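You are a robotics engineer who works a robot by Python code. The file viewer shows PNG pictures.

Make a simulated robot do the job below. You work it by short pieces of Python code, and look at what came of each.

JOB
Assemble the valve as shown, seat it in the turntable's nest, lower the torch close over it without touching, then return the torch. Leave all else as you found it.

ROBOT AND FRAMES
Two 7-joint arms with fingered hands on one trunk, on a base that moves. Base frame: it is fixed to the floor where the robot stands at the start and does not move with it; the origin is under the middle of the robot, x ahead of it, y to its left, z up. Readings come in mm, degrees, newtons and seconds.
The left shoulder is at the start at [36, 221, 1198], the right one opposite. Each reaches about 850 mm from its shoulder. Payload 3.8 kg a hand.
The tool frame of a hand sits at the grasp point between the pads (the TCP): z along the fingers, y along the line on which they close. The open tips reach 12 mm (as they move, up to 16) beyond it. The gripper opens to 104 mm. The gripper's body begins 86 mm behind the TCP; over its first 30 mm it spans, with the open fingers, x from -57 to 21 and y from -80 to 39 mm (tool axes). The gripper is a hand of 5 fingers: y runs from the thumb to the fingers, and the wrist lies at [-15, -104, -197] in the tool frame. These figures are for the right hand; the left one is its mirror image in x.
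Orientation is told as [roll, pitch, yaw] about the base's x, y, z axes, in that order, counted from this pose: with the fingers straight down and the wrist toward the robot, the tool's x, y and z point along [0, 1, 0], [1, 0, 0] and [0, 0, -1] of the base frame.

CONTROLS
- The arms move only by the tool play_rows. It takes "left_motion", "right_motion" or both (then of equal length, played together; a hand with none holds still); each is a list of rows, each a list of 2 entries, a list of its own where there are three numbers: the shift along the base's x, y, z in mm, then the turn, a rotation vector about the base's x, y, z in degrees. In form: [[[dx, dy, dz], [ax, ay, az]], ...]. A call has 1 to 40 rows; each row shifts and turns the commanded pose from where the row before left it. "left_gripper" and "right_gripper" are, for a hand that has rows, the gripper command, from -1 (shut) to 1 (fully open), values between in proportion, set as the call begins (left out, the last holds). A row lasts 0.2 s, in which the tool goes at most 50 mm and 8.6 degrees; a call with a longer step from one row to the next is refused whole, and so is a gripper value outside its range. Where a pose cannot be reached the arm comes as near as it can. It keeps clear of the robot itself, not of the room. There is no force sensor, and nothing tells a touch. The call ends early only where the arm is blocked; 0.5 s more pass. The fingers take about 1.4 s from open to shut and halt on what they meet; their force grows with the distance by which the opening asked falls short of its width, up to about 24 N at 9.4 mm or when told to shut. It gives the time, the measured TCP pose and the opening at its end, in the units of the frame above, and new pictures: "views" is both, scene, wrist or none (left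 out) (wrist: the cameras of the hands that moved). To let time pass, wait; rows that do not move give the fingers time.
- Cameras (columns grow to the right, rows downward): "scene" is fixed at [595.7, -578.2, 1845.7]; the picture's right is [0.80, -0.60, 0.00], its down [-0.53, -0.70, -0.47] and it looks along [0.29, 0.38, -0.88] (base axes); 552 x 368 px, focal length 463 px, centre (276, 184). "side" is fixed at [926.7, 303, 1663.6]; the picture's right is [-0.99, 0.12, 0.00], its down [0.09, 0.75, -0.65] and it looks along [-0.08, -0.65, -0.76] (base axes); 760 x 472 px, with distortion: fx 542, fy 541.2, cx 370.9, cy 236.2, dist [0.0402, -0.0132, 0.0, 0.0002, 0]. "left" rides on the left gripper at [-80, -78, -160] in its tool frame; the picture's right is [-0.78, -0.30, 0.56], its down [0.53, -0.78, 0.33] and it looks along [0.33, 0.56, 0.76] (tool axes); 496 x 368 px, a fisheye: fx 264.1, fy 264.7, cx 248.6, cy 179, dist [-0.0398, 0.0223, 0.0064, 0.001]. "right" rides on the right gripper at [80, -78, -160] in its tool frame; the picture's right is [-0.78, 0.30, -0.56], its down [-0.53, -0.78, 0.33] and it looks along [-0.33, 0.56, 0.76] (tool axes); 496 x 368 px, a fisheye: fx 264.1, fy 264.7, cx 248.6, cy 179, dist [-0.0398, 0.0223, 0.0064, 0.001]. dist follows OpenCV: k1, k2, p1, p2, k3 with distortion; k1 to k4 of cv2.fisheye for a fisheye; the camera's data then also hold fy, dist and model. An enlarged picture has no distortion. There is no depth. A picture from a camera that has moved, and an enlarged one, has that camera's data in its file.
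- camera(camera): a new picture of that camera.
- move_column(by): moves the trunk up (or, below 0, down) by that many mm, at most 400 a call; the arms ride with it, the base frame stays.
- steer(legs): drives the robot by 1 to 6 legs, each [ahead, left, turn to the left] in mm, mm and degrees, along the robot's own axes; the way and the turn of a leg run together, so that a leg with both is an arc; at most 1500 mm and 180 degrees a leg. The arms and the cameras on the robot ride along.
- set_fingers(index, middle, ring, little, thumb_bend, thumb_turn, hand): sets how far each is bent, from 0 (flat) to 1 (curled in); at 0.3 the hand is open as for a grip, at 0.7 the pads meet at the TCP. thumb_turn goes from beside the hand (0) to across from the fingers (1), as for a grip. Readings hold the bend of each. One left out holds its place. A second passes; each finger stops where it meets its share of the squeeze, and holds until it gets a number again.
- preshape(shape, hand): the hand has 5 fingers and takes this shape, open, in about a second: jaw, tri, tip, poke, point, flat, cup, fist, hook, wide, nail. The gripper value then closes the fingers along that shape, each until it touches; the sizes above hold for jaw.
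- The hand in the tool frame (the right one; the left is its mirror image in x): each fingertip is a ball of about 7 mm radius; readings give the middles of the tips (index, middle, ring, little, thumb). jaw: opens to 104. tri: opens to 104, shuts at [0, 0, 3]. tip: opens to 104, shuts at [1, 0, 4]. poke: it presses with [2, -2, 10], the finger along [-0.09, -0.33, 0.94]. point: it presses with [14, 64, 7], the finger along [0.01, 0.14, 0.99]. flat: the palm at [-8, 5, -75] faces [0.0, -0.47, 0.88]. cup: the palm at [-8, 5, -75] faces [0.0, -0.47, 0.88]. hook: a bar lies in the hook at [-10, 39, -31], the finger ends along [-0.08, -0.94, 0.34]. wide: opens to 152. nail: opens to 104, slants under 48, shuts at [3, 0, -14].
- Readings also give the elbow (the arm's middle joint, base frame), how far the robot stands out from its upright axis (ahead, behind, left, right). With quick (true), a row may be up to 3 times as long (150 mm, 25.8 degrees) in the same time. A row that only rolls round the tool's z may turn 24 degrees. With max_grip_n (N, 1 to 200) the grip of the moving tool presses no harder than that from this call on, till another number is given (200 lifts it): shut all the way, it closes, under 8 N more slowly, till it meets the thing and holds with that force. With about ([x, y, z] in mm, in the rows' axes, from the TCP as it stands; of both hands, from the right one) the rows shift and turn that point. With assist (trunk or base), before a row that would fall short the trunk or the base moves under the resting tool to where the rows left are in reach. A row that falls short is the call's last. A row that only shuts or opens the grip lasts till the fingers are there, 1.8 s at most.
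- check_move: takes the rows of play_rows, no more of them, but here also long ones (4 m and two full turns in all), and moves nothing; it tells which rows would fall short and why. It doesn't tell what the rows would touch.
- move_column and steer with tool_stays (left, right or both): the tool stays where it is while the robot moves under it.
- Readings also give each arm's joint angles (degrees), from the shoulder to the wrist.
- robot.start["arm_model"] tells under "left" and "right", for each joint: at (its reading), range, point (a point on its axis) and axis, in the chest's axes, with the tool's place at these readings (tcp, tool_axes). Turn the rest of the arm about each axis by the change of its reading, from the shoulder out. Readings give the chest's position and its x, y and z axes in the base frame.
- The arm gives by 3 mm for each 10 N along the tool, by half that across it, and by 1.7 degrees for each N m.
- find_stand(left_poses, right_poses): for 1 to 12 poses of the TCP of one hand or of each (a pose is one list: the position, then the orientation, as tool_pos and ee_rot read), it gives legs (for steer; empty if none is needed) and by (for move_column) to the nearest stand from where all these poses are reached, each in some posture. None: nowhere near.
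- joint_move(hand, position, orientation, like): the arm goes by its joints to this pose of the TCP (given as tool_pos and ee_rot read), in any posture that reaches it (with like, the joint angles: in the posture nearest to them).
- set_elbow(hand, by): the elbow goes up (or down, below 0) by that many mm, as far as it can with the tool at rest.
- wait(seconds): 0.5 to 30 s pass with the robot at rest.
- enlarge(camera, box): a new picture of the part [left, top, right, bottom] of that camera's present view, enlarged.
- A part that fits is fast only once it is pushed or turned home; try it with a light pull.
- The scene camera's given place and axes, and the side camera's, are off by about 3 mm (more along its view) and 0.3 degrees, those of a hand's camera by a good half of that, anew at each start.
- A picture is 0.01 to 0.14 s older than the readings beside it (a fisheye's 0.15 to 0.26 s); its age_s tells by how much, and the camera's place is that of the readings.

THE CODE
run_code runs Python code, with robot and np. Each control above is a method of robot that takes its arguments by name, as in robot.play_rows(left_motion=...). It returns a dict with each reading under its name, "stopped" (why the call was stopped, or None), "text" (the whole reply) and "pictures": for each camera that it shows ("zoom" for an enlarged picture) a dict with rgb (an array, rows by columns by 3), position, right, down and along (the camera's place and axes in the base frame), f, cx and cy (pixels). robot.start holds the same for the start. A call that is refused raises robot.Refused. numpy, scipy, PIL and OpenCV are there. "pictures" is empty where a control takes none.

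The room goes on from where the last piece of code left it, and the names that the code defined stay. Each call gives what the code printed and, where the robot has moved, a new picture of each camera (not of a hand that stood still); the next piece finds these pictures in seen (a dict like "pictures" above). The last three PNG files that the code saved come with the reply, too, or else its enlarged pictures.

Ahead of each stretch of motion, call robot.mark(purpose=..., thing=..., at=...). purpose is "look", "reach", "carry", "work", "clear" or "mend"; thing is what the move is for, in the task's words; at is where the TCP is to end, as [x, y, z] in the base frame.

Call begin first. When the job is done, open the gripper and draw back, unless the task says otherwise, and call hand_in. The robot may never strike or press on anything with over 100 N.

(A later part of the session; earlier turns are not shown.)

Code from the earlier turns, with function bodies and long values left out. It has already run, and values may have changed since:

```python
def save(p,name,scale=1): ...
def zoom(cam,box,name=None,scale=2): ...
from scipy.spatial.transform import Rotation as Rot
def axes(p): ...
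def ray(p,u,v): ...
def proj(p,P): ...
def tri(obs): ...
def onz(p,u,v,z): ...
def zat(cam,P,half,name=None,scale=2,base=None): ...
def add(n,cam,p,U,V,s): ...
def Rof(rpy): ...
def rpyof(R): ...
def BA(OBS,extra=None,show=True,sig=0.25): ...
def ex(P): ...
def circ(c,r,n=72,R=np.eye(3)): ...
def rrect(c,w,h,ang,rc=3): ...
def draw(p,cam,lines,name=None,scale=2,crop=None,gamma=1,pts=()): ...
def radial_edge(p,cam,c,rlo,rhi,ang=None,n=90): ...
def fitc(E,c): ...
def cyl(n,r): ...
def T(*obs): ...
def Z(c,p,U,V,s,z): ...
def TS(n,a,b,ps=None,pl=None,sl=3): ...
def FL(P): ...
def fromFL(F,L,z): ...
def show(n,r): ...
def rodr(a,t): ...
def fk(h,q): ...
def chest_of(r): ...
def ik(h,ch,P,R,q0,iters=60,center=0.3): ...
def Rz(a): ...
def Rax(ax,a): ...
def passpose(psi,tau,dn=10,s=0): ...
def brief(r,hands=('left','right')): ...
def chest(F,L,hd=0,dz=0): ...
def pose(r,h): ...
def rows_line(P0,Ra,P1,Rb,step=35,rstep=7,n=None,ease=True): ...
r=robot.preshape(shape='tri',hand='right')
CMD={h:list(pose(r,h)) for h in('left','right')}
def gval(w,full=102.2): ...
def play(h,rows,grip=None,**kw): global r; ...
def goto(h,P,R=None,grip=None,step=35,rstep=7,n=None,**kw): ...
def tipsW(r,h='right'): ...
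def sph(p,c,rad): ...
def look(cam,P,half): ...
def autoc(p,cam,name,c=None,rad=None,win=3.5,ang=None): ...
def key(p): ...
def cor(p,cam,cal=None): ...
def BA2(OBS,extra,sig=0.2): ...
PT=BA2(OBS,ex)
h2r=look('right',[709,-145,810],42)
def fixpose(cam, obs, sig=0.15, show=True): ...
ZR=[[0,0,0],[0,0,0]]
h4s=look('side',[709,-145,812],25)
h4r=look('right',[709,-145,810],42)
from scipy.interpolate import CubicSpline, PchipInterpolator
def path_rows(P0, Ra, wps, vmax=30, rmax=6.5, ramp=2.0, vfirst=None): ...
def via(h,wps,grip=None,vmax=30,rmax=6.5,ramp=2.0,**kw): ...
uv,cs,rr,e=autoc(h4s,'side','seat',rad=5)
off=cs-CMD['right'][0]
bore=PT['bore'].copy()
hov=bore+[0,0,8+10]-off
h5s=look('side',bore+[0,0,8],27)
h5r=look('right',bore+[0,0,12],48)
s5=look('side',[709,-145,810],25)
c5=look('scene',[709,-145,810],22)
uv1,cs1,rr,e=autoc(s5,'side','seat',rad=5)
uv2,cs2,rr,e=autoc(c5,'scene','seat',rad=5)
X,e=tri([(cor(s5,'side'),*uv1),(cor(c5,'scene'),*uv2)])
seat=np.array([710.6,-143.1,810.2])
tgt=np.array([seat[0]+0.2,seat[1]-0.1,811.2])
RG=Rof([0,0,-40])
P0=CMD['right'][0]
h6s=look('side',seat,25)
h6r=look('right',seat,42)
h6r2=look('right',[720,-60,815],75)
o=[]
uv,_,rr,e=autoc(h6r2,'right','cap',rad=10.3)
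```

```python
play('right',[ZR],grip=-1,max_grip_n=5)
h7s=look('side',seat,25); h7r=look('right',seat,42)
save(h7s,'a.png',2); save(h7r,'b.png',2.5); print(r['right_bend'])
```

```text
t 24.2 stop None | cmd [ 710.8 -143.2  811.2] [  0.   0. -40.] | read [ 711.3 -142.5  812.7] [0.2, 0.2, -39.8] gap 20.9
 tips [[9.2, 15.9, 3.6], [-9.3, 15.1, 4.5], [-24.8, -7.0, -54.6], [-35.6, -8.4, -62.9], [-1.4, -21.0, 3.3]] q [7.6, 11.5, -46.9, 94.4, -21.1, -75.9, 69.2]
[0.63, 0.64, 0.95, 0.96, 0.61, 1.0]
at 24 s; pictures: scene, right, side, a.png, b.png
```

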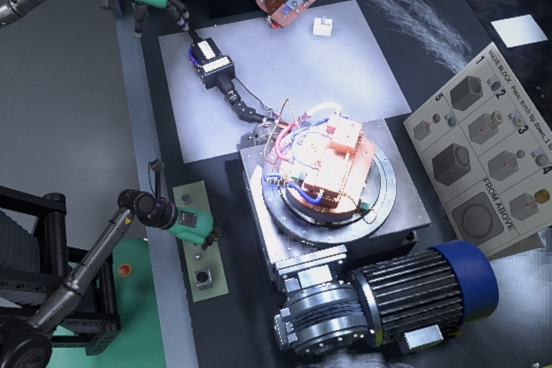

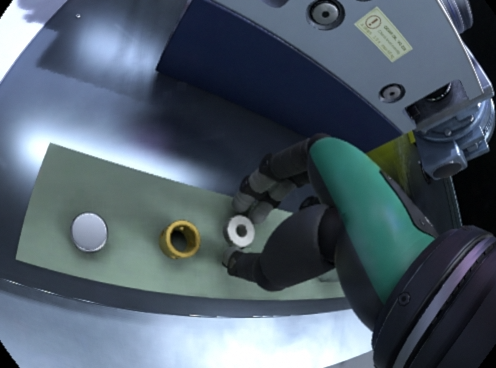

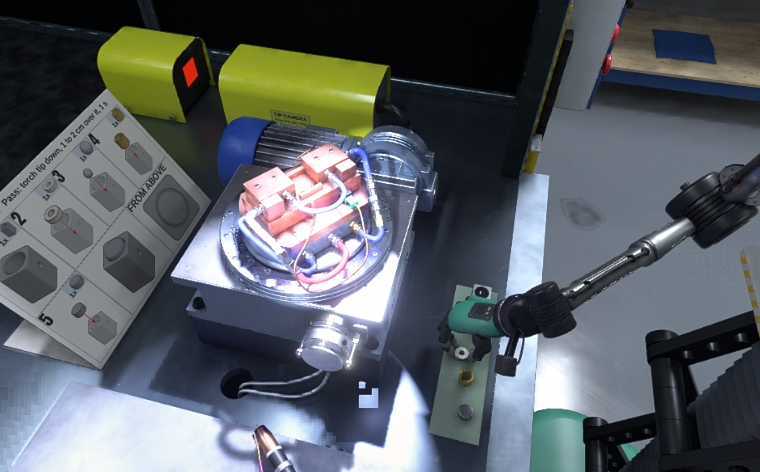

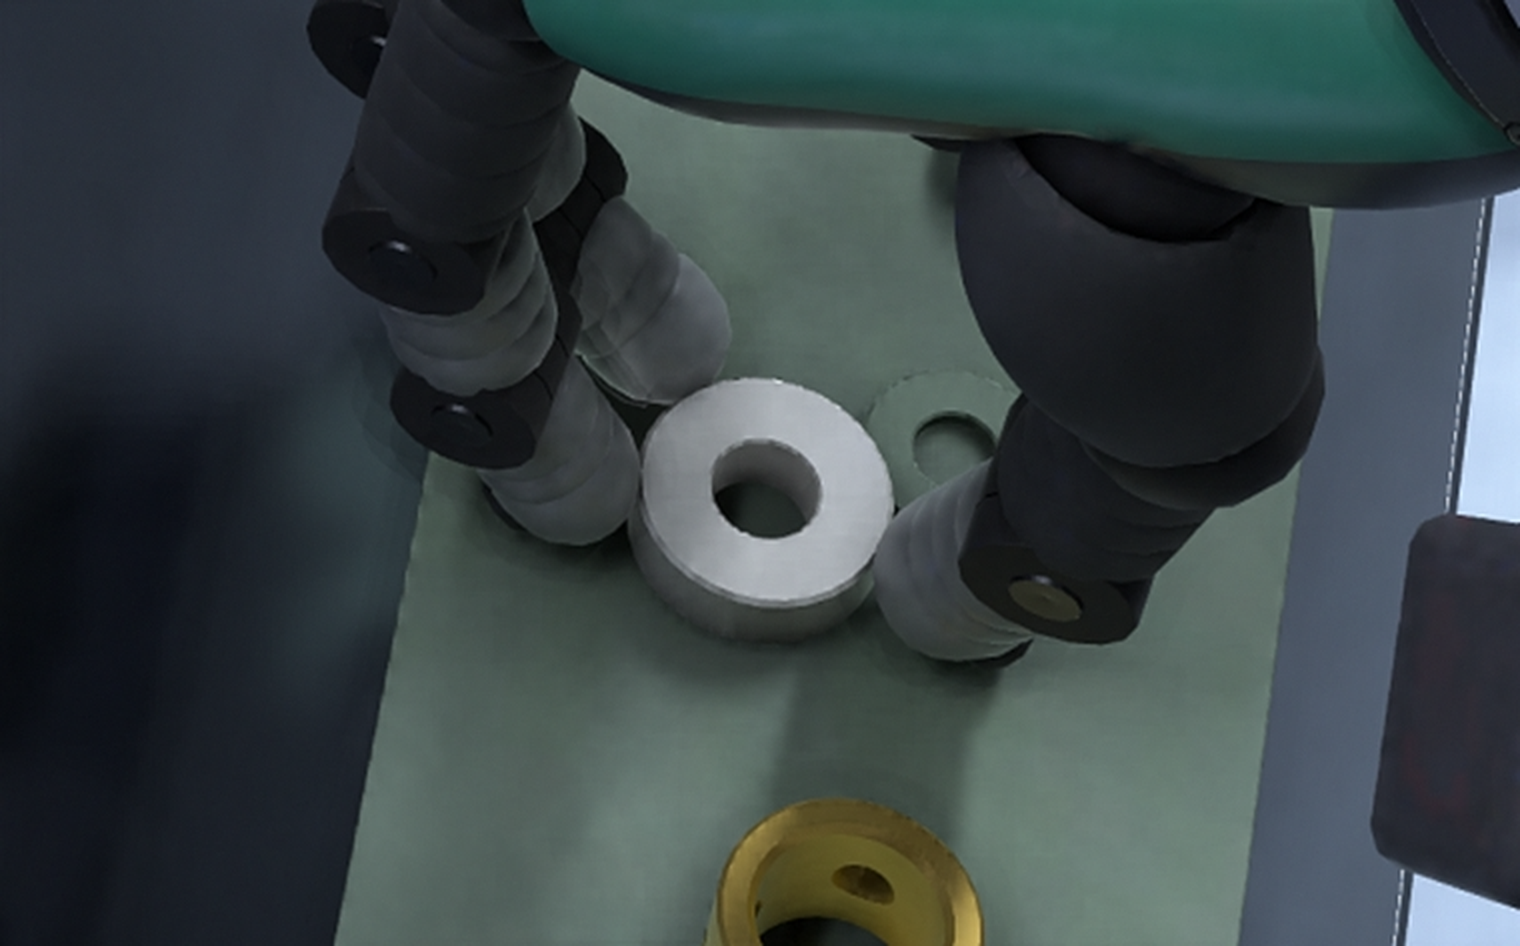

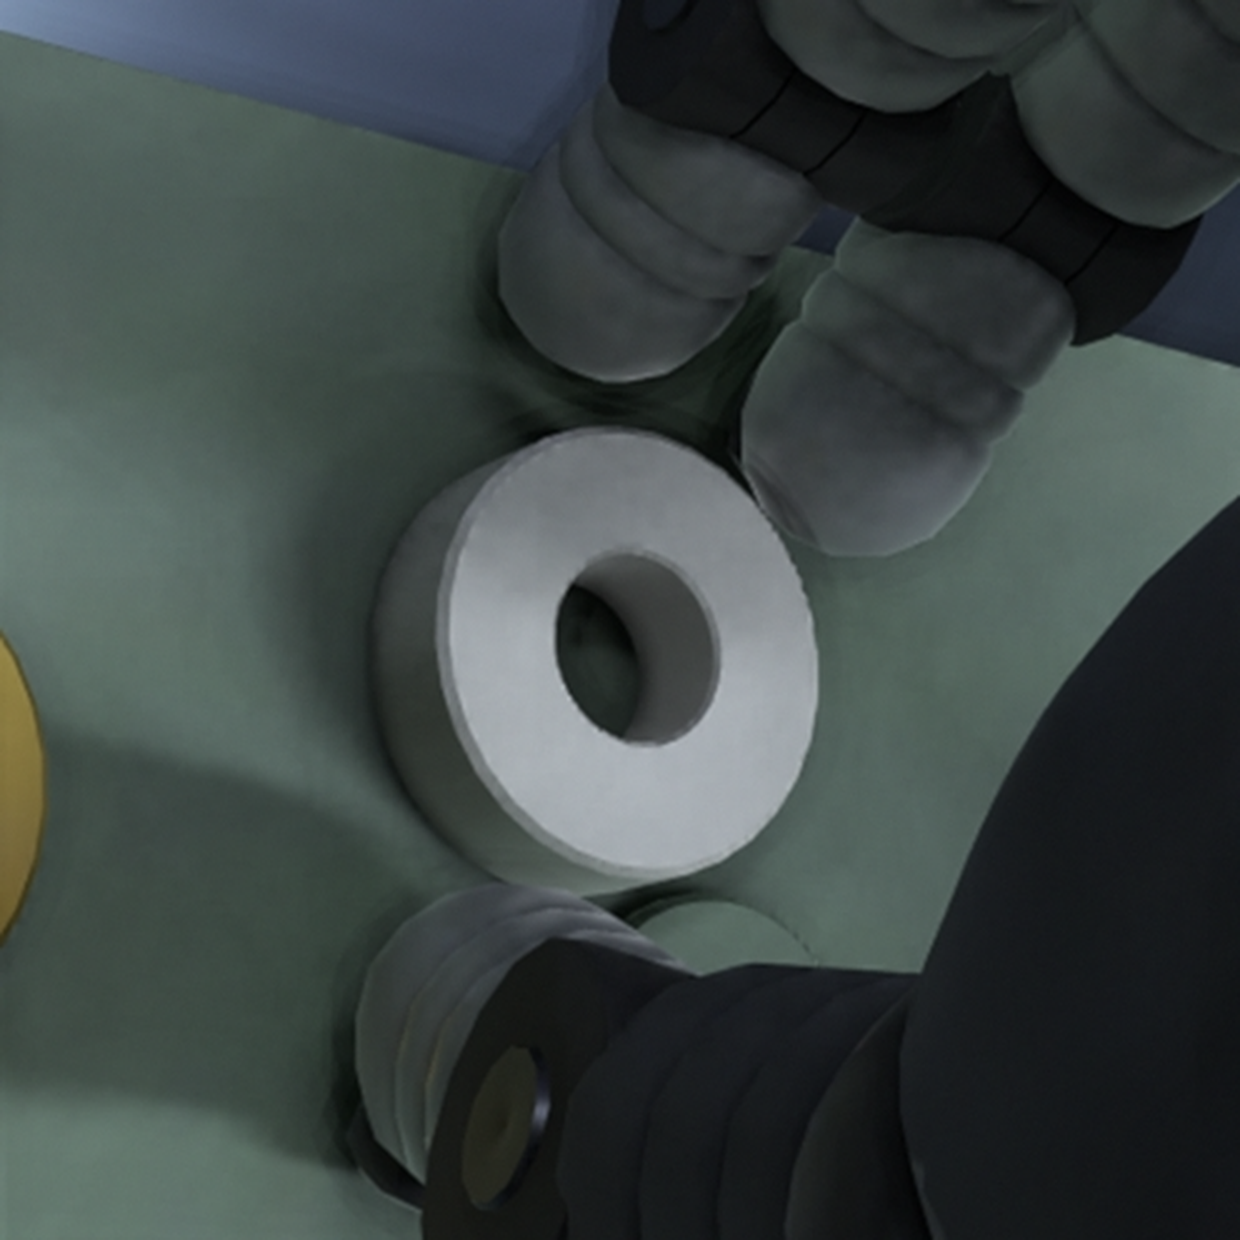

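```python
play('right',[[[0,0,0.7],[0,0,0]],[[0,0,0.6],[0,0,0]],ZR,ZR])
h8s=look('side',seat,25); h8r=look('right',seat,42)
save(h8s,'a.png',2); save(h8r,'b.png',2.5); print(r['right_bend'])
```

```text
t 25.6 stop None | cmd [ 710.8 -143.2  812.5] [  0.   0. -40.] | read [ 711.4 -142.8  812.7] [0.1, 0.2, -39.8] gap 14.7
 tips [[9.0, 12.9, 3.4], [-9.9, 12.7, 4.5], [-25.2, -7.2, -61.9], [-35.9, -8.7, -68.1], [0.5, -19.9, 3.6]] q [7.5, 11.5, -46.9, 94.4, -21.2, -75.9, 69.2]
[0.65, 0.66, 1.0, 1.0, 0.62, 1.0]
at 26 s; pictures: scene, right, side, a.png, b.png
```

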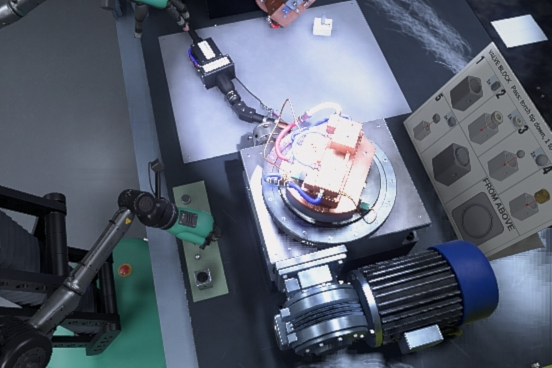

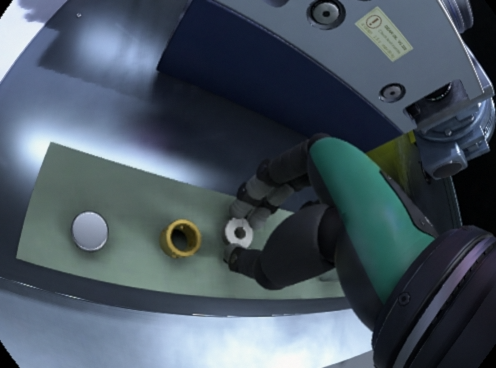

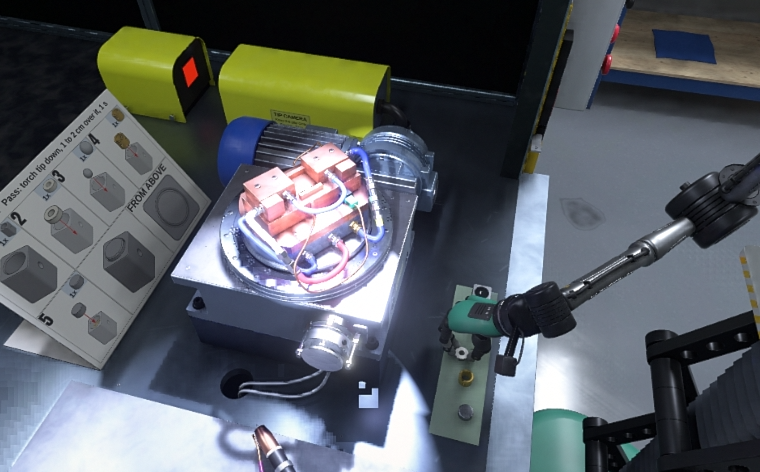

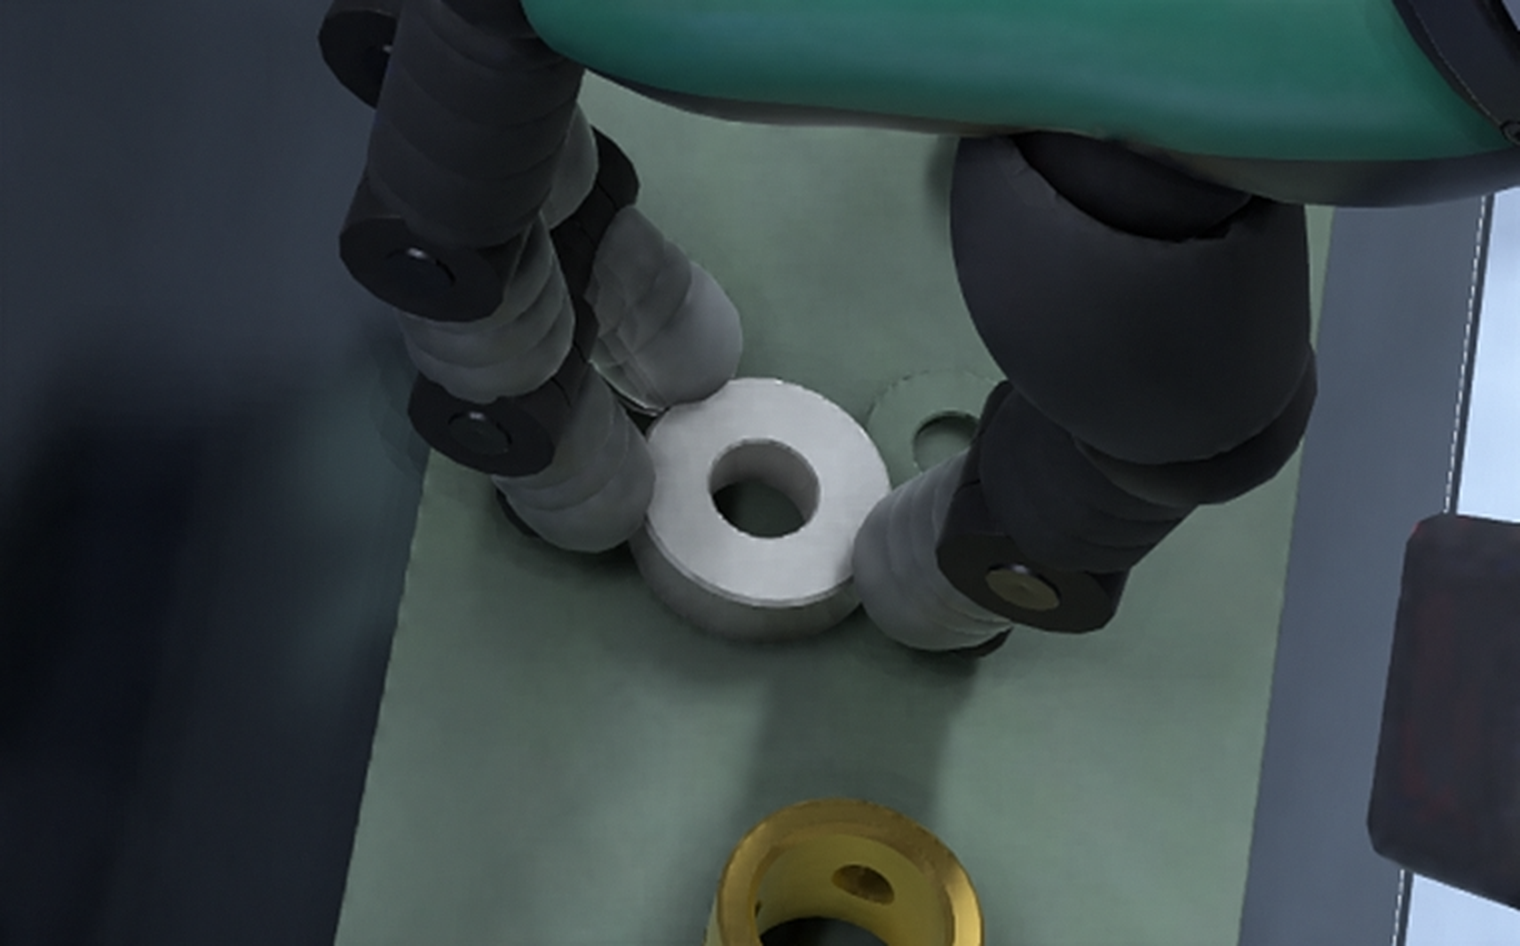

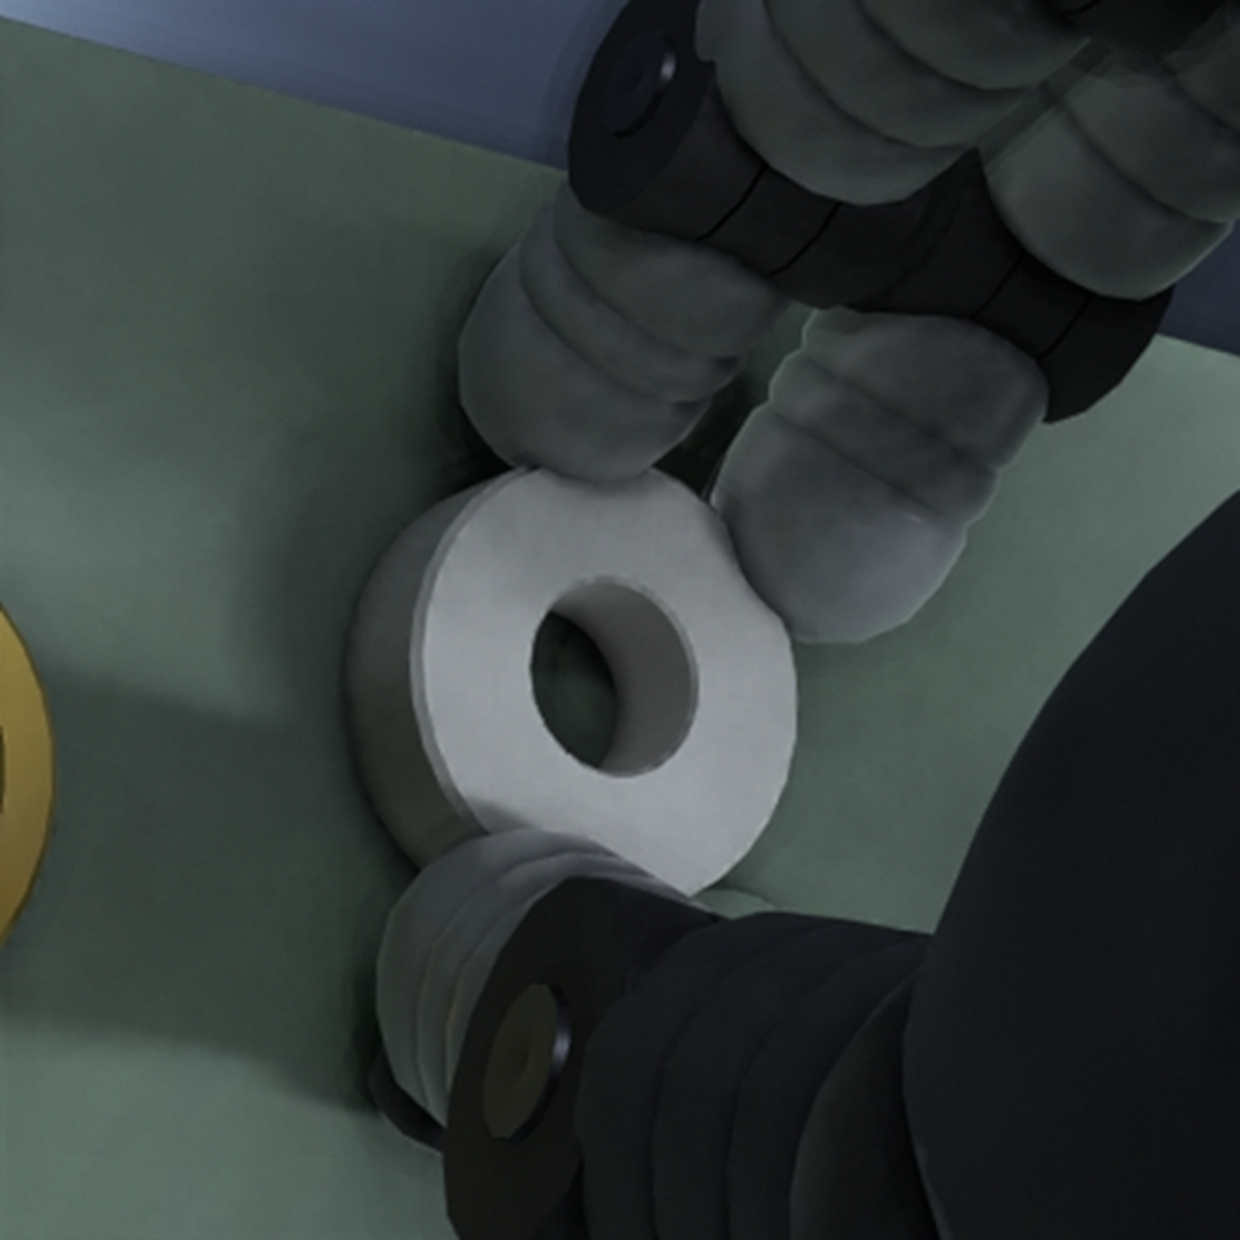

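```python
robot.mark(purpose='carry',thing='white seat',at=[654,-240,856])
play('right',[[[0,0,2],[0,0,0]],[[0,0,4],[0,0,0]],[[0,0,4],[0,0,0]]])
h9s=look('side',seat+[0,0,10],25); h9r=look('right',seat+[0,0,10],42)
save(h9s,'a.png',2); save(h9r,'b.png',2.5); print(r['right_bend'])
```

```text
t 26.5 stop None | cmd [ 710.8 -143.2  822.5] [  0.   0. -40.] | read [ 710.6 -142.9  823. ] [0.1, 0.1, -39.8] gap 14.3
 tips [[9.0, 12.9, 3.4], [-9.9, 12.7, 4.5], [-25.0, -5.9, -63.9], [-37.0, -6.5, -68.5], [-0.4, -18.5, 3.0]] q [7.4, 11.7, -46.6, 96.1, -21.0, -77.3, 68.4]
[0.65, 0.66, 1.0, 1.0, 0.62, 1.0]
at 27 s; pictures: scene, right, side, a.png, b.png
```

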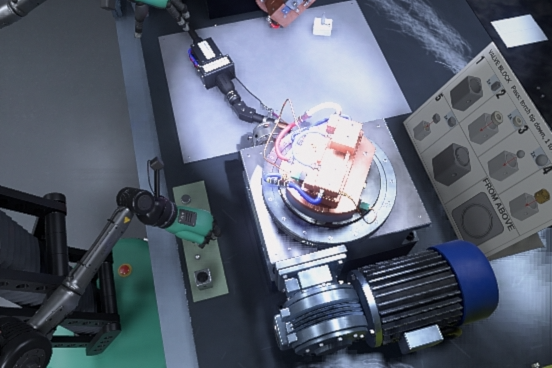

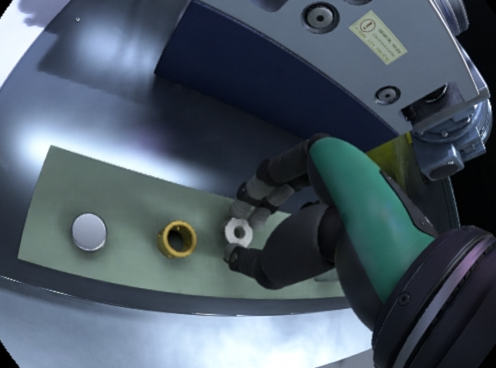

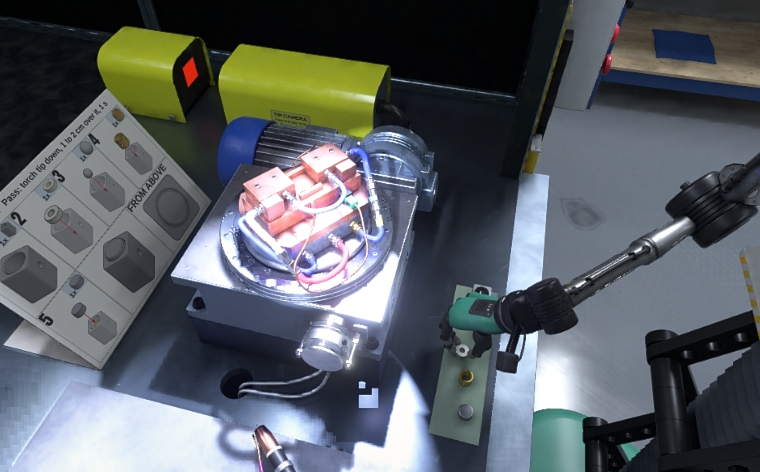

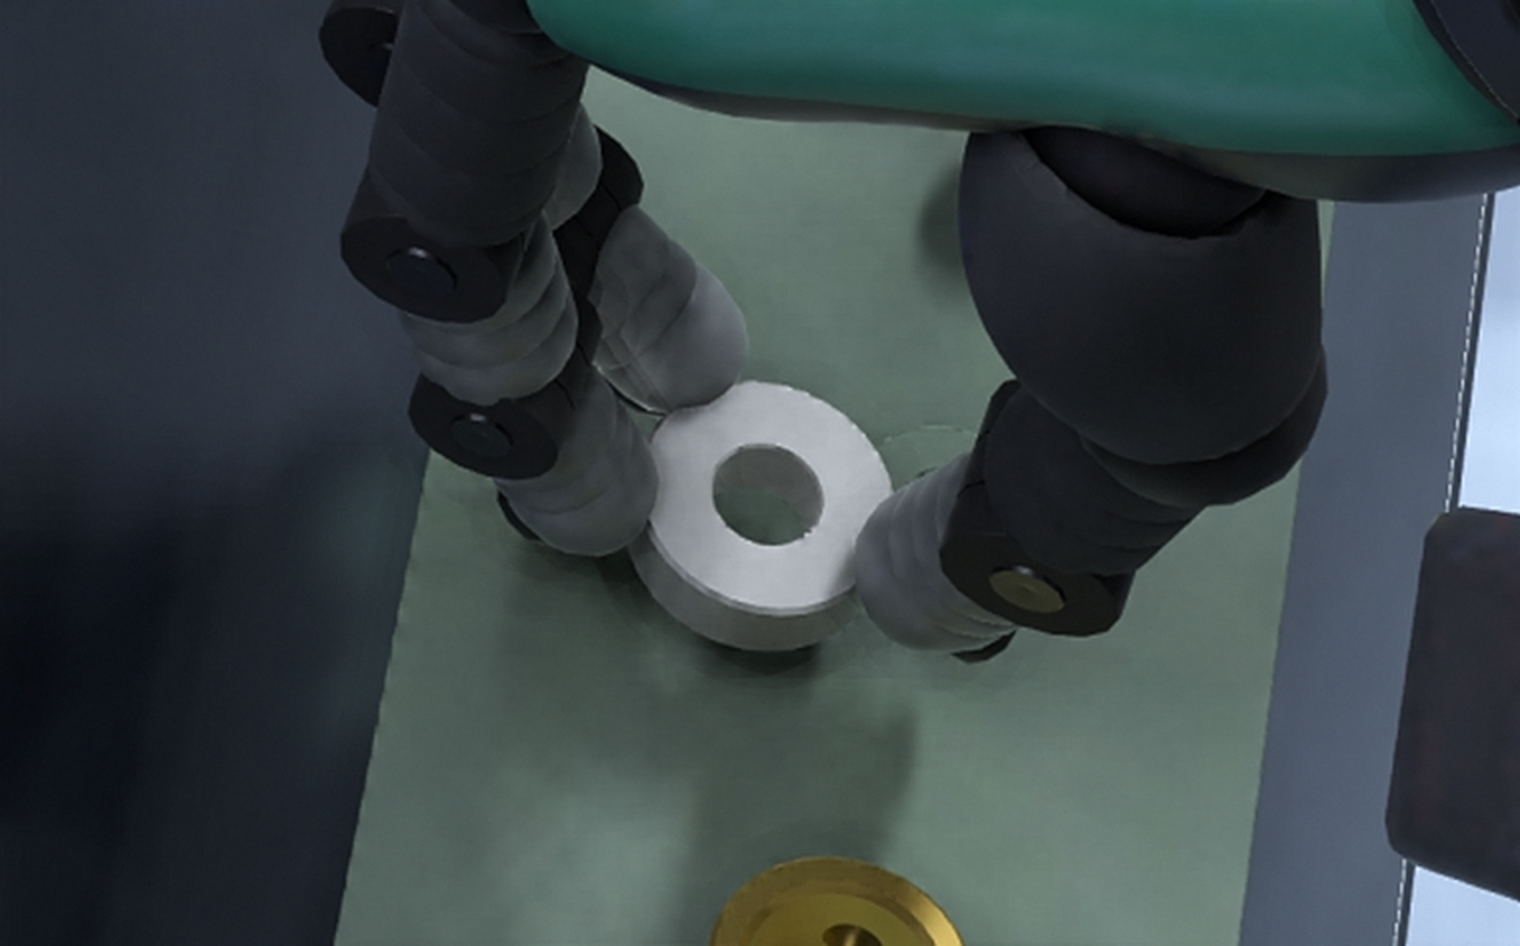

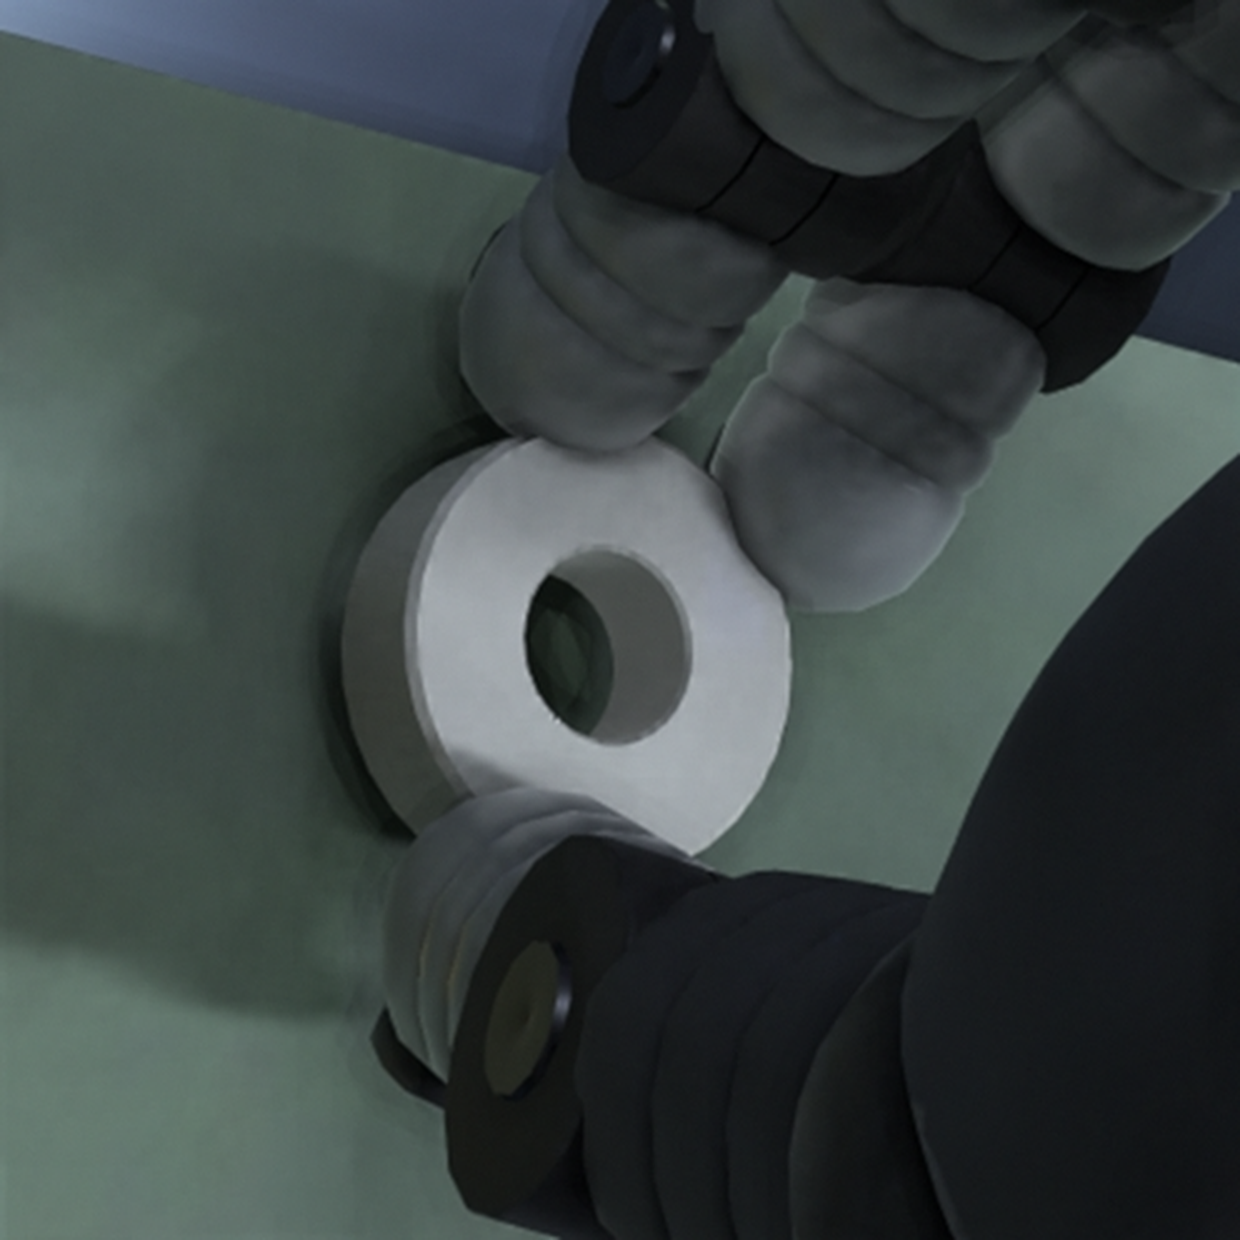

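```python
def camray(p,u,v):
    d=np.array([(u-p['cx'])/p['f'],(v-p['cy'])/p['f'],1]); return d/np.linalg.norm(d)
uv,cs8,rr,e=autoc(h8s,'side','seat',c=seat,rad=5); print('on mat',cs8,rr,e)
uv8,_,rr,e=autoc(h8r,'right','seat',c=cs8,rad=5.1); d8=camray(h8r,*uv8); print(rr,e)
uv9,_,rr,e=autoc(h9r,'right','seat',c=cs8+[0,0,10],rad=5.1); d9=camray(h9r,*uv9); print(rr,e)
print('shift in the hand camera, mm',(d9-d8)*200)
uv,cs9,rr,e=autoc(h9s,'side','seat',c=cs8+[0,0,9.6],rad=5); print('lifted',cs9,rr,e)
h9b=look('right',[720,-60,815],75)
o=[]
uv,_,rr,e=autoc(h9b,'right','cage',rad=11.4); o.append((h9b,*uv,PT['cage']))
uv,_,rr,e=autoc(h9b,'right','cap',rad=10.4); o.append((h9b,*uv,PT['cap']))
fixpose('right',o); fixpose('right',[(h8r,*uv8,cs8)])
print(cor(h9b,'right')['position'],cor(h8r,'right')['position'])
print(onz(cor(h9r,'right'),*uv9,cs9[2]))
```

```text
on mat [ 708.89 -140.69  810.2 ] 5.154832307747545 0.03824988740128843
5.141441033353584 0.035178389753007355
5.042823358325382 0.02989303171347979
shift in the hand camera, mm [-0.39 -0.   -0.01]
lifted [ 708.94 -140.54  819.8 ] 5.141364397447397 0.0548199551288695
delta [-1.63  0.18 -1.38 -0.11 -0.01  0.24] res [0.22 0.23]
delta [-0.01 -0.93  0.35 -0.01  0.01  0.03] res [0.04]
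[702.91 -31.33 980.69] [703.8  -31.87 974.14]
[ 708.84 -138.53  819.8 ]
at 27 s; pictures: 106_zoom.png
```

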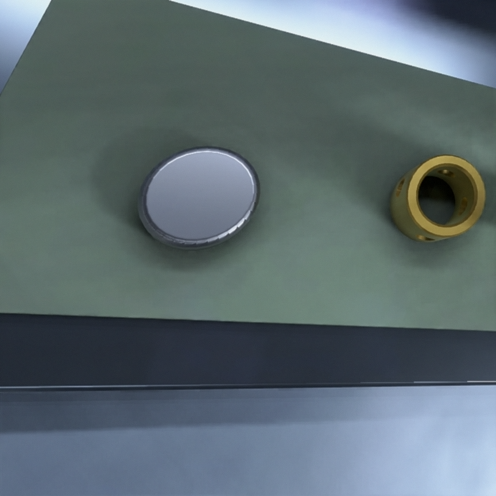

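```python
r=robot.wait(seconds=1.0); print(r['right_finger_gap'],r['right_fingertips'])
h10r=look('right',seat+[0,0,10],42)
uv10,_,rr,e=autoc(h10r,'right','seat',c=onz(cor(h10r,'right'),*uv9,819.8),rad=5.1,win=2); d10=camray(h10r,*uv10); print(rr,e)
print('shift in the hand camera, mm',(d10-d8)*200)
save(h10r,'a.png',1.5)
```

```text
14.3 [[9.0, 12.9, 3.4], [-9.9, 12.7, 4.5], [-25.0, -5.9, -63.9], [-37.0, -6.5, -68.5], [-0.4, -18.5, 3.0]]
5.047878398905872 0.028775753251357727
shift in the hand camera, mm [-0.41  0.01 -0.02]
at 28 s; pictures: scene, side, a.png
```

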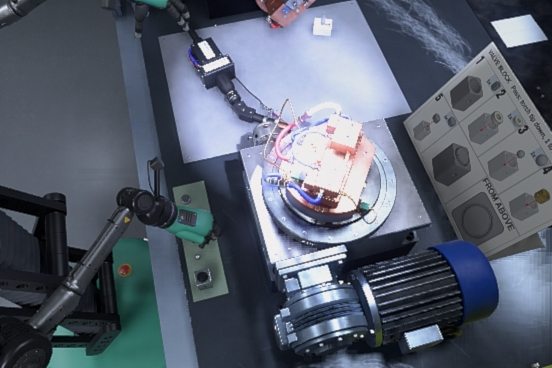

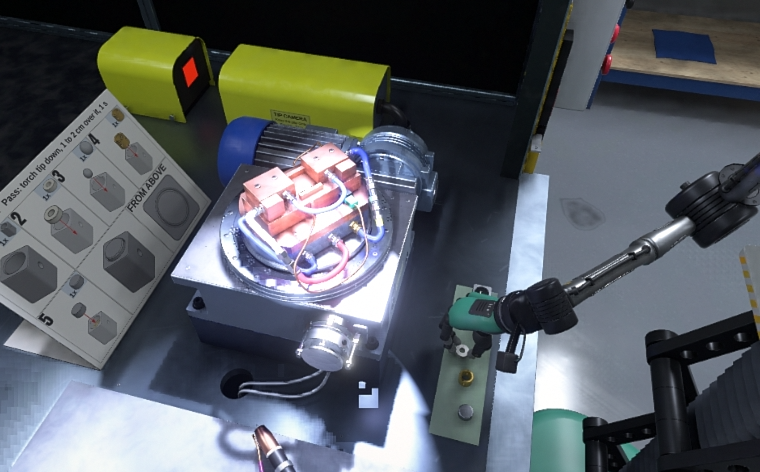

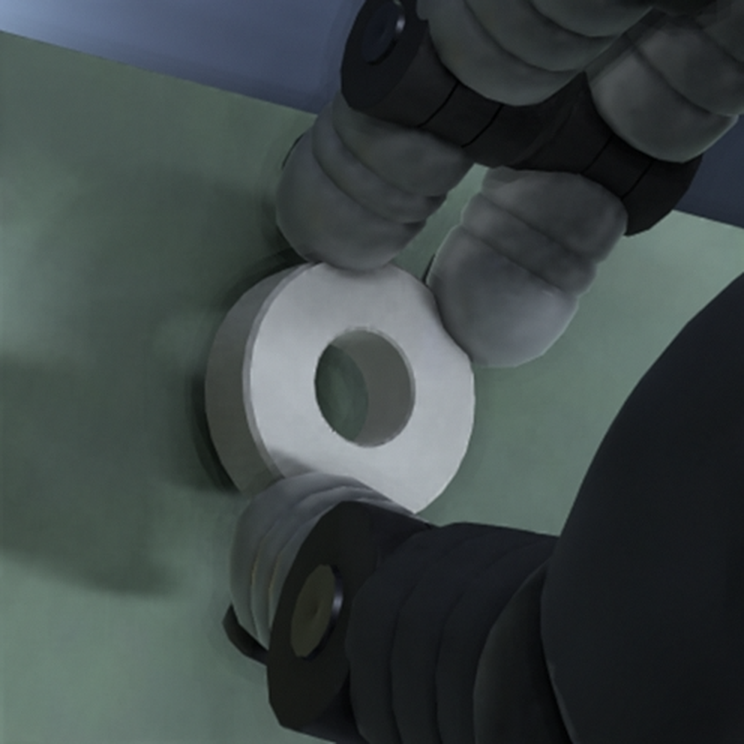

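```python
off=np.array([708.9,-140.6,819.5])-CMD['right'][0]
hov=bore+[0,0,8+4]-off; P0=CMD['right'][0]
via('right',[(0.85*P0+0.15*hov+[0,0,16],None),(0.4*P0+0.6*hov+[0,0,22],None),(hov,None)],vmax=20,ramp=2.5)
k1s=look('side',bore+[0,0,6],25); k1r=look('right',bore+[0,0,6],48)
save(k1s,'a.png',2); save(k1r,'b.png',2.5)
```

```text
t 29.8 stop None | cmd [ 654.2  -240.87  860.34] [  0.   0. -40.] | read [ 653.6 -240.9  859.4] [-0.1, 0.3, -39.8] gap 0.0
 tips [[8.6, 3.0, 3.4], [-8.0, 3.4, 3.4], [-25.0, -6.9, -55.2], [-36.5, -8.6, -61.4], [0.2, -6.4, 2.6]] q [-1.3, 29.2, -35.7, 114.8, -10.2, -76.7, 62.8]
at 30 s; pictures: scene, right, side, a.png, b.png
```

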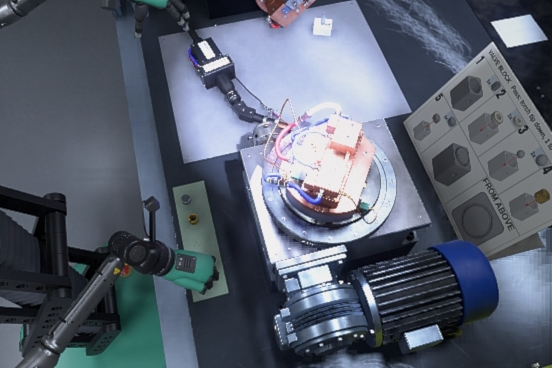

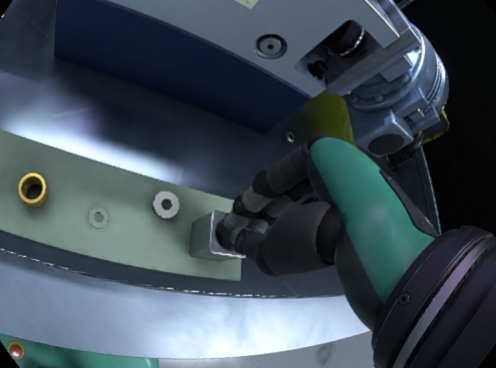

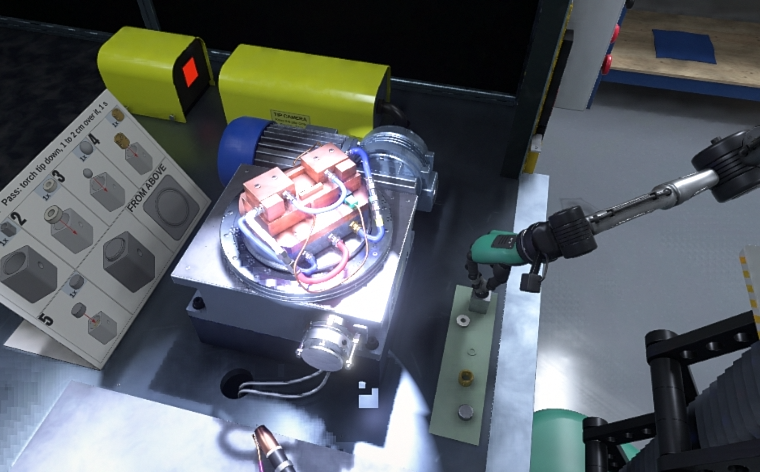

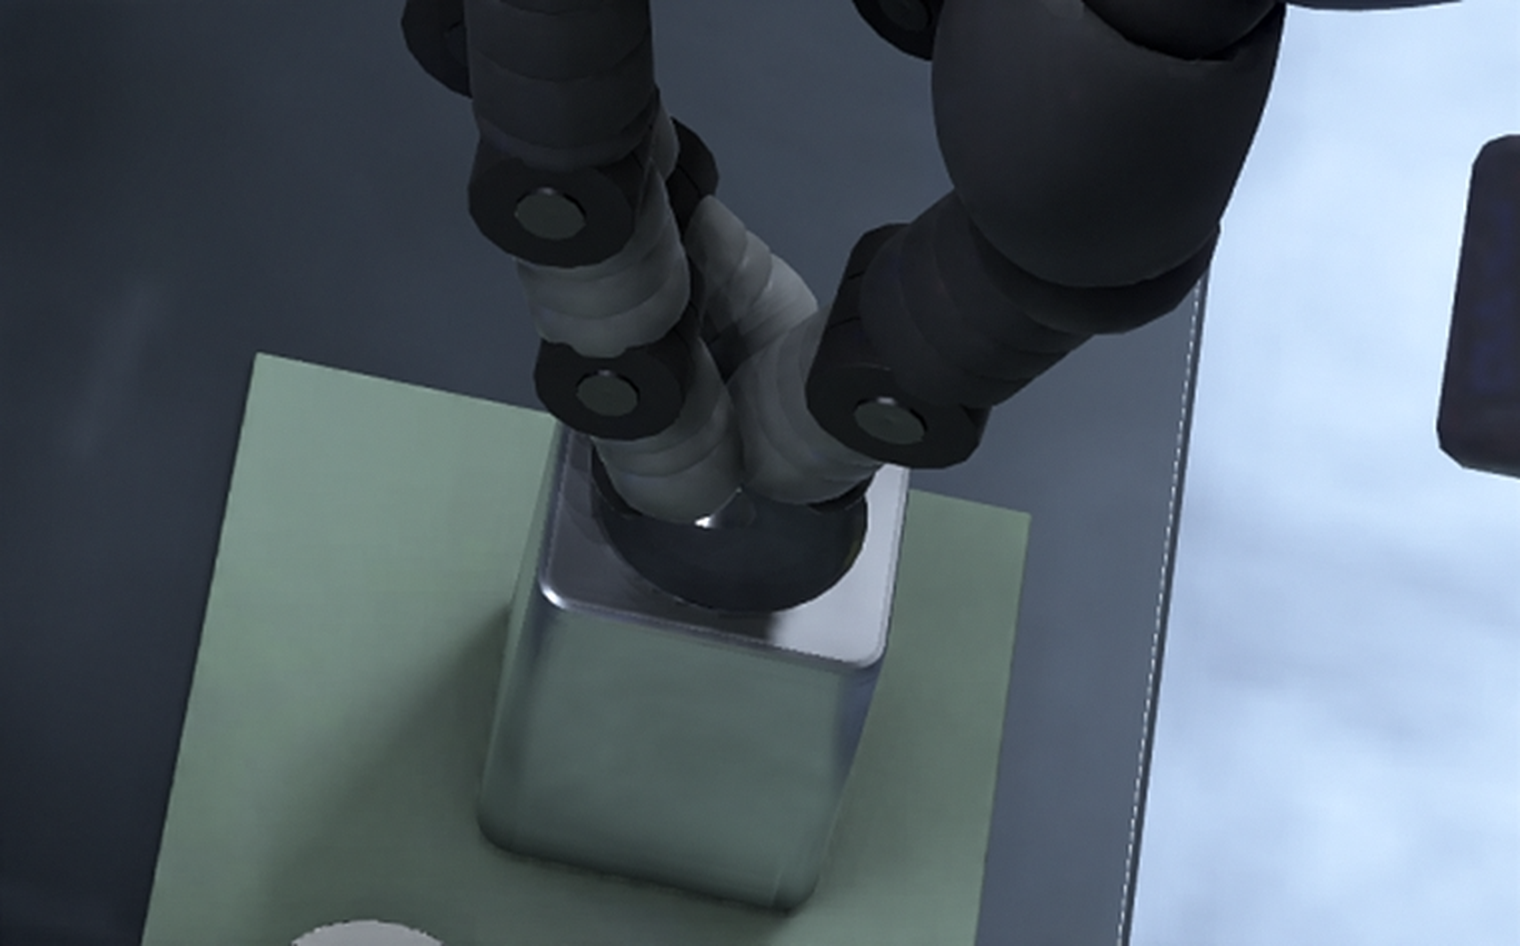

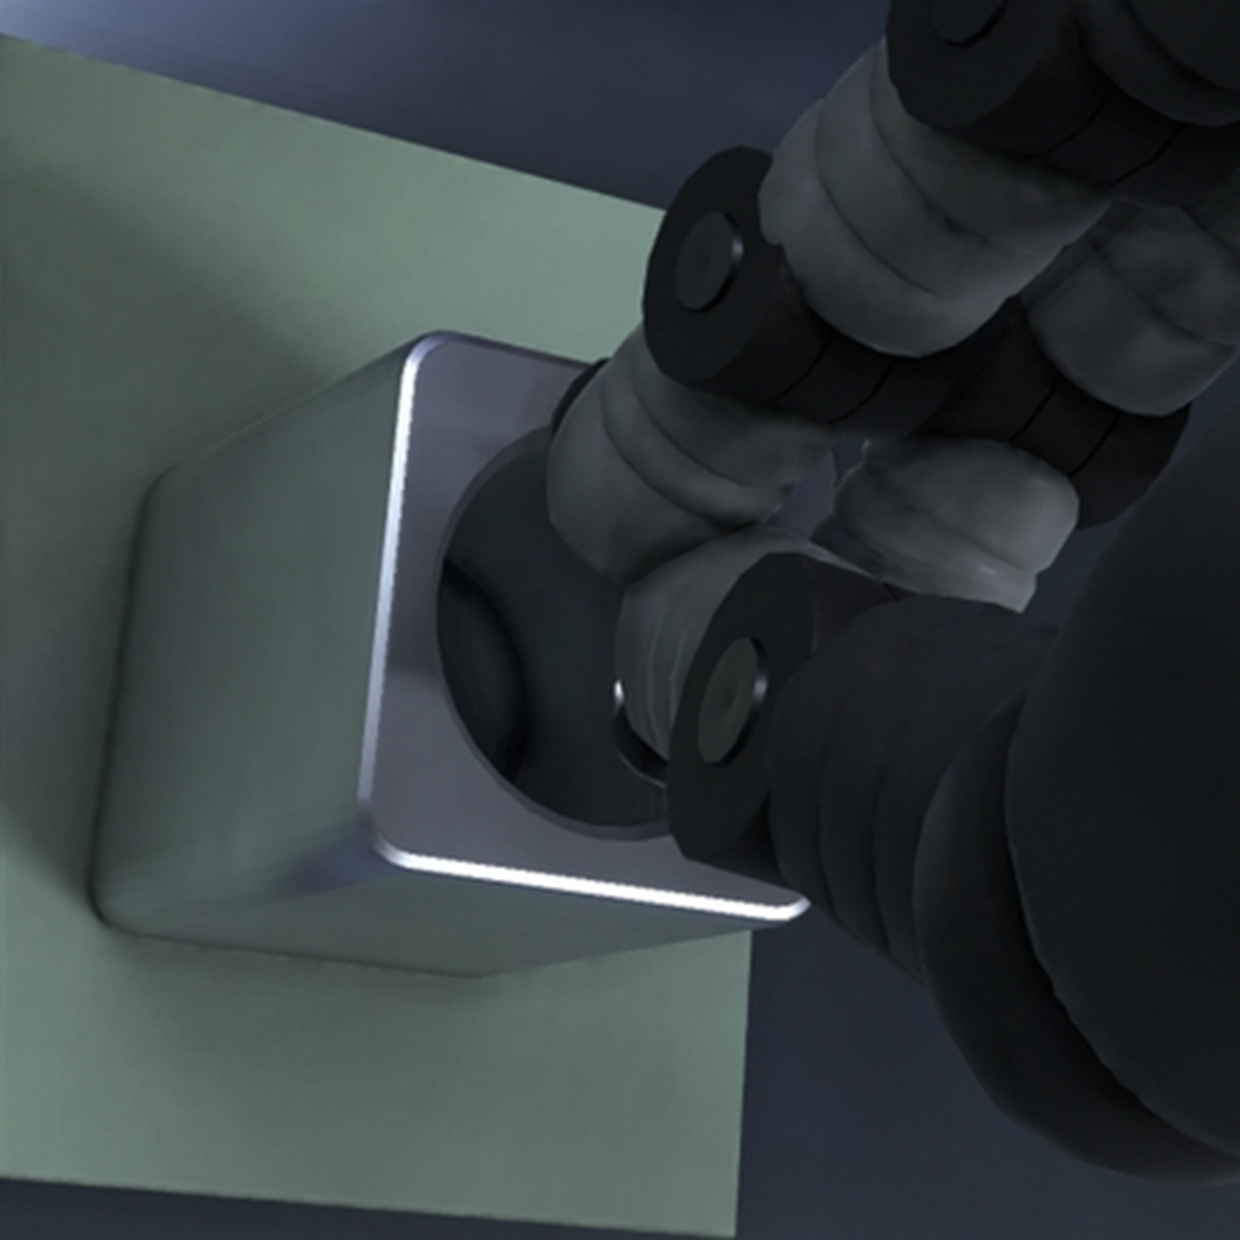

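```python
C={c:robot.camera(camera=c)['pictures'][c] for c in('side','scene','right','left')}
draw(C['side'],None,[],'a.png',2,gamma=0.6); draw(C['scene'],None,[],'b.png',2.7,gamma=0.6); draw(C['right'],None,[],'c.png',3,gamma=0.6)
```

```text
at 30 s; pictures: a.png, b.png, c.png
```

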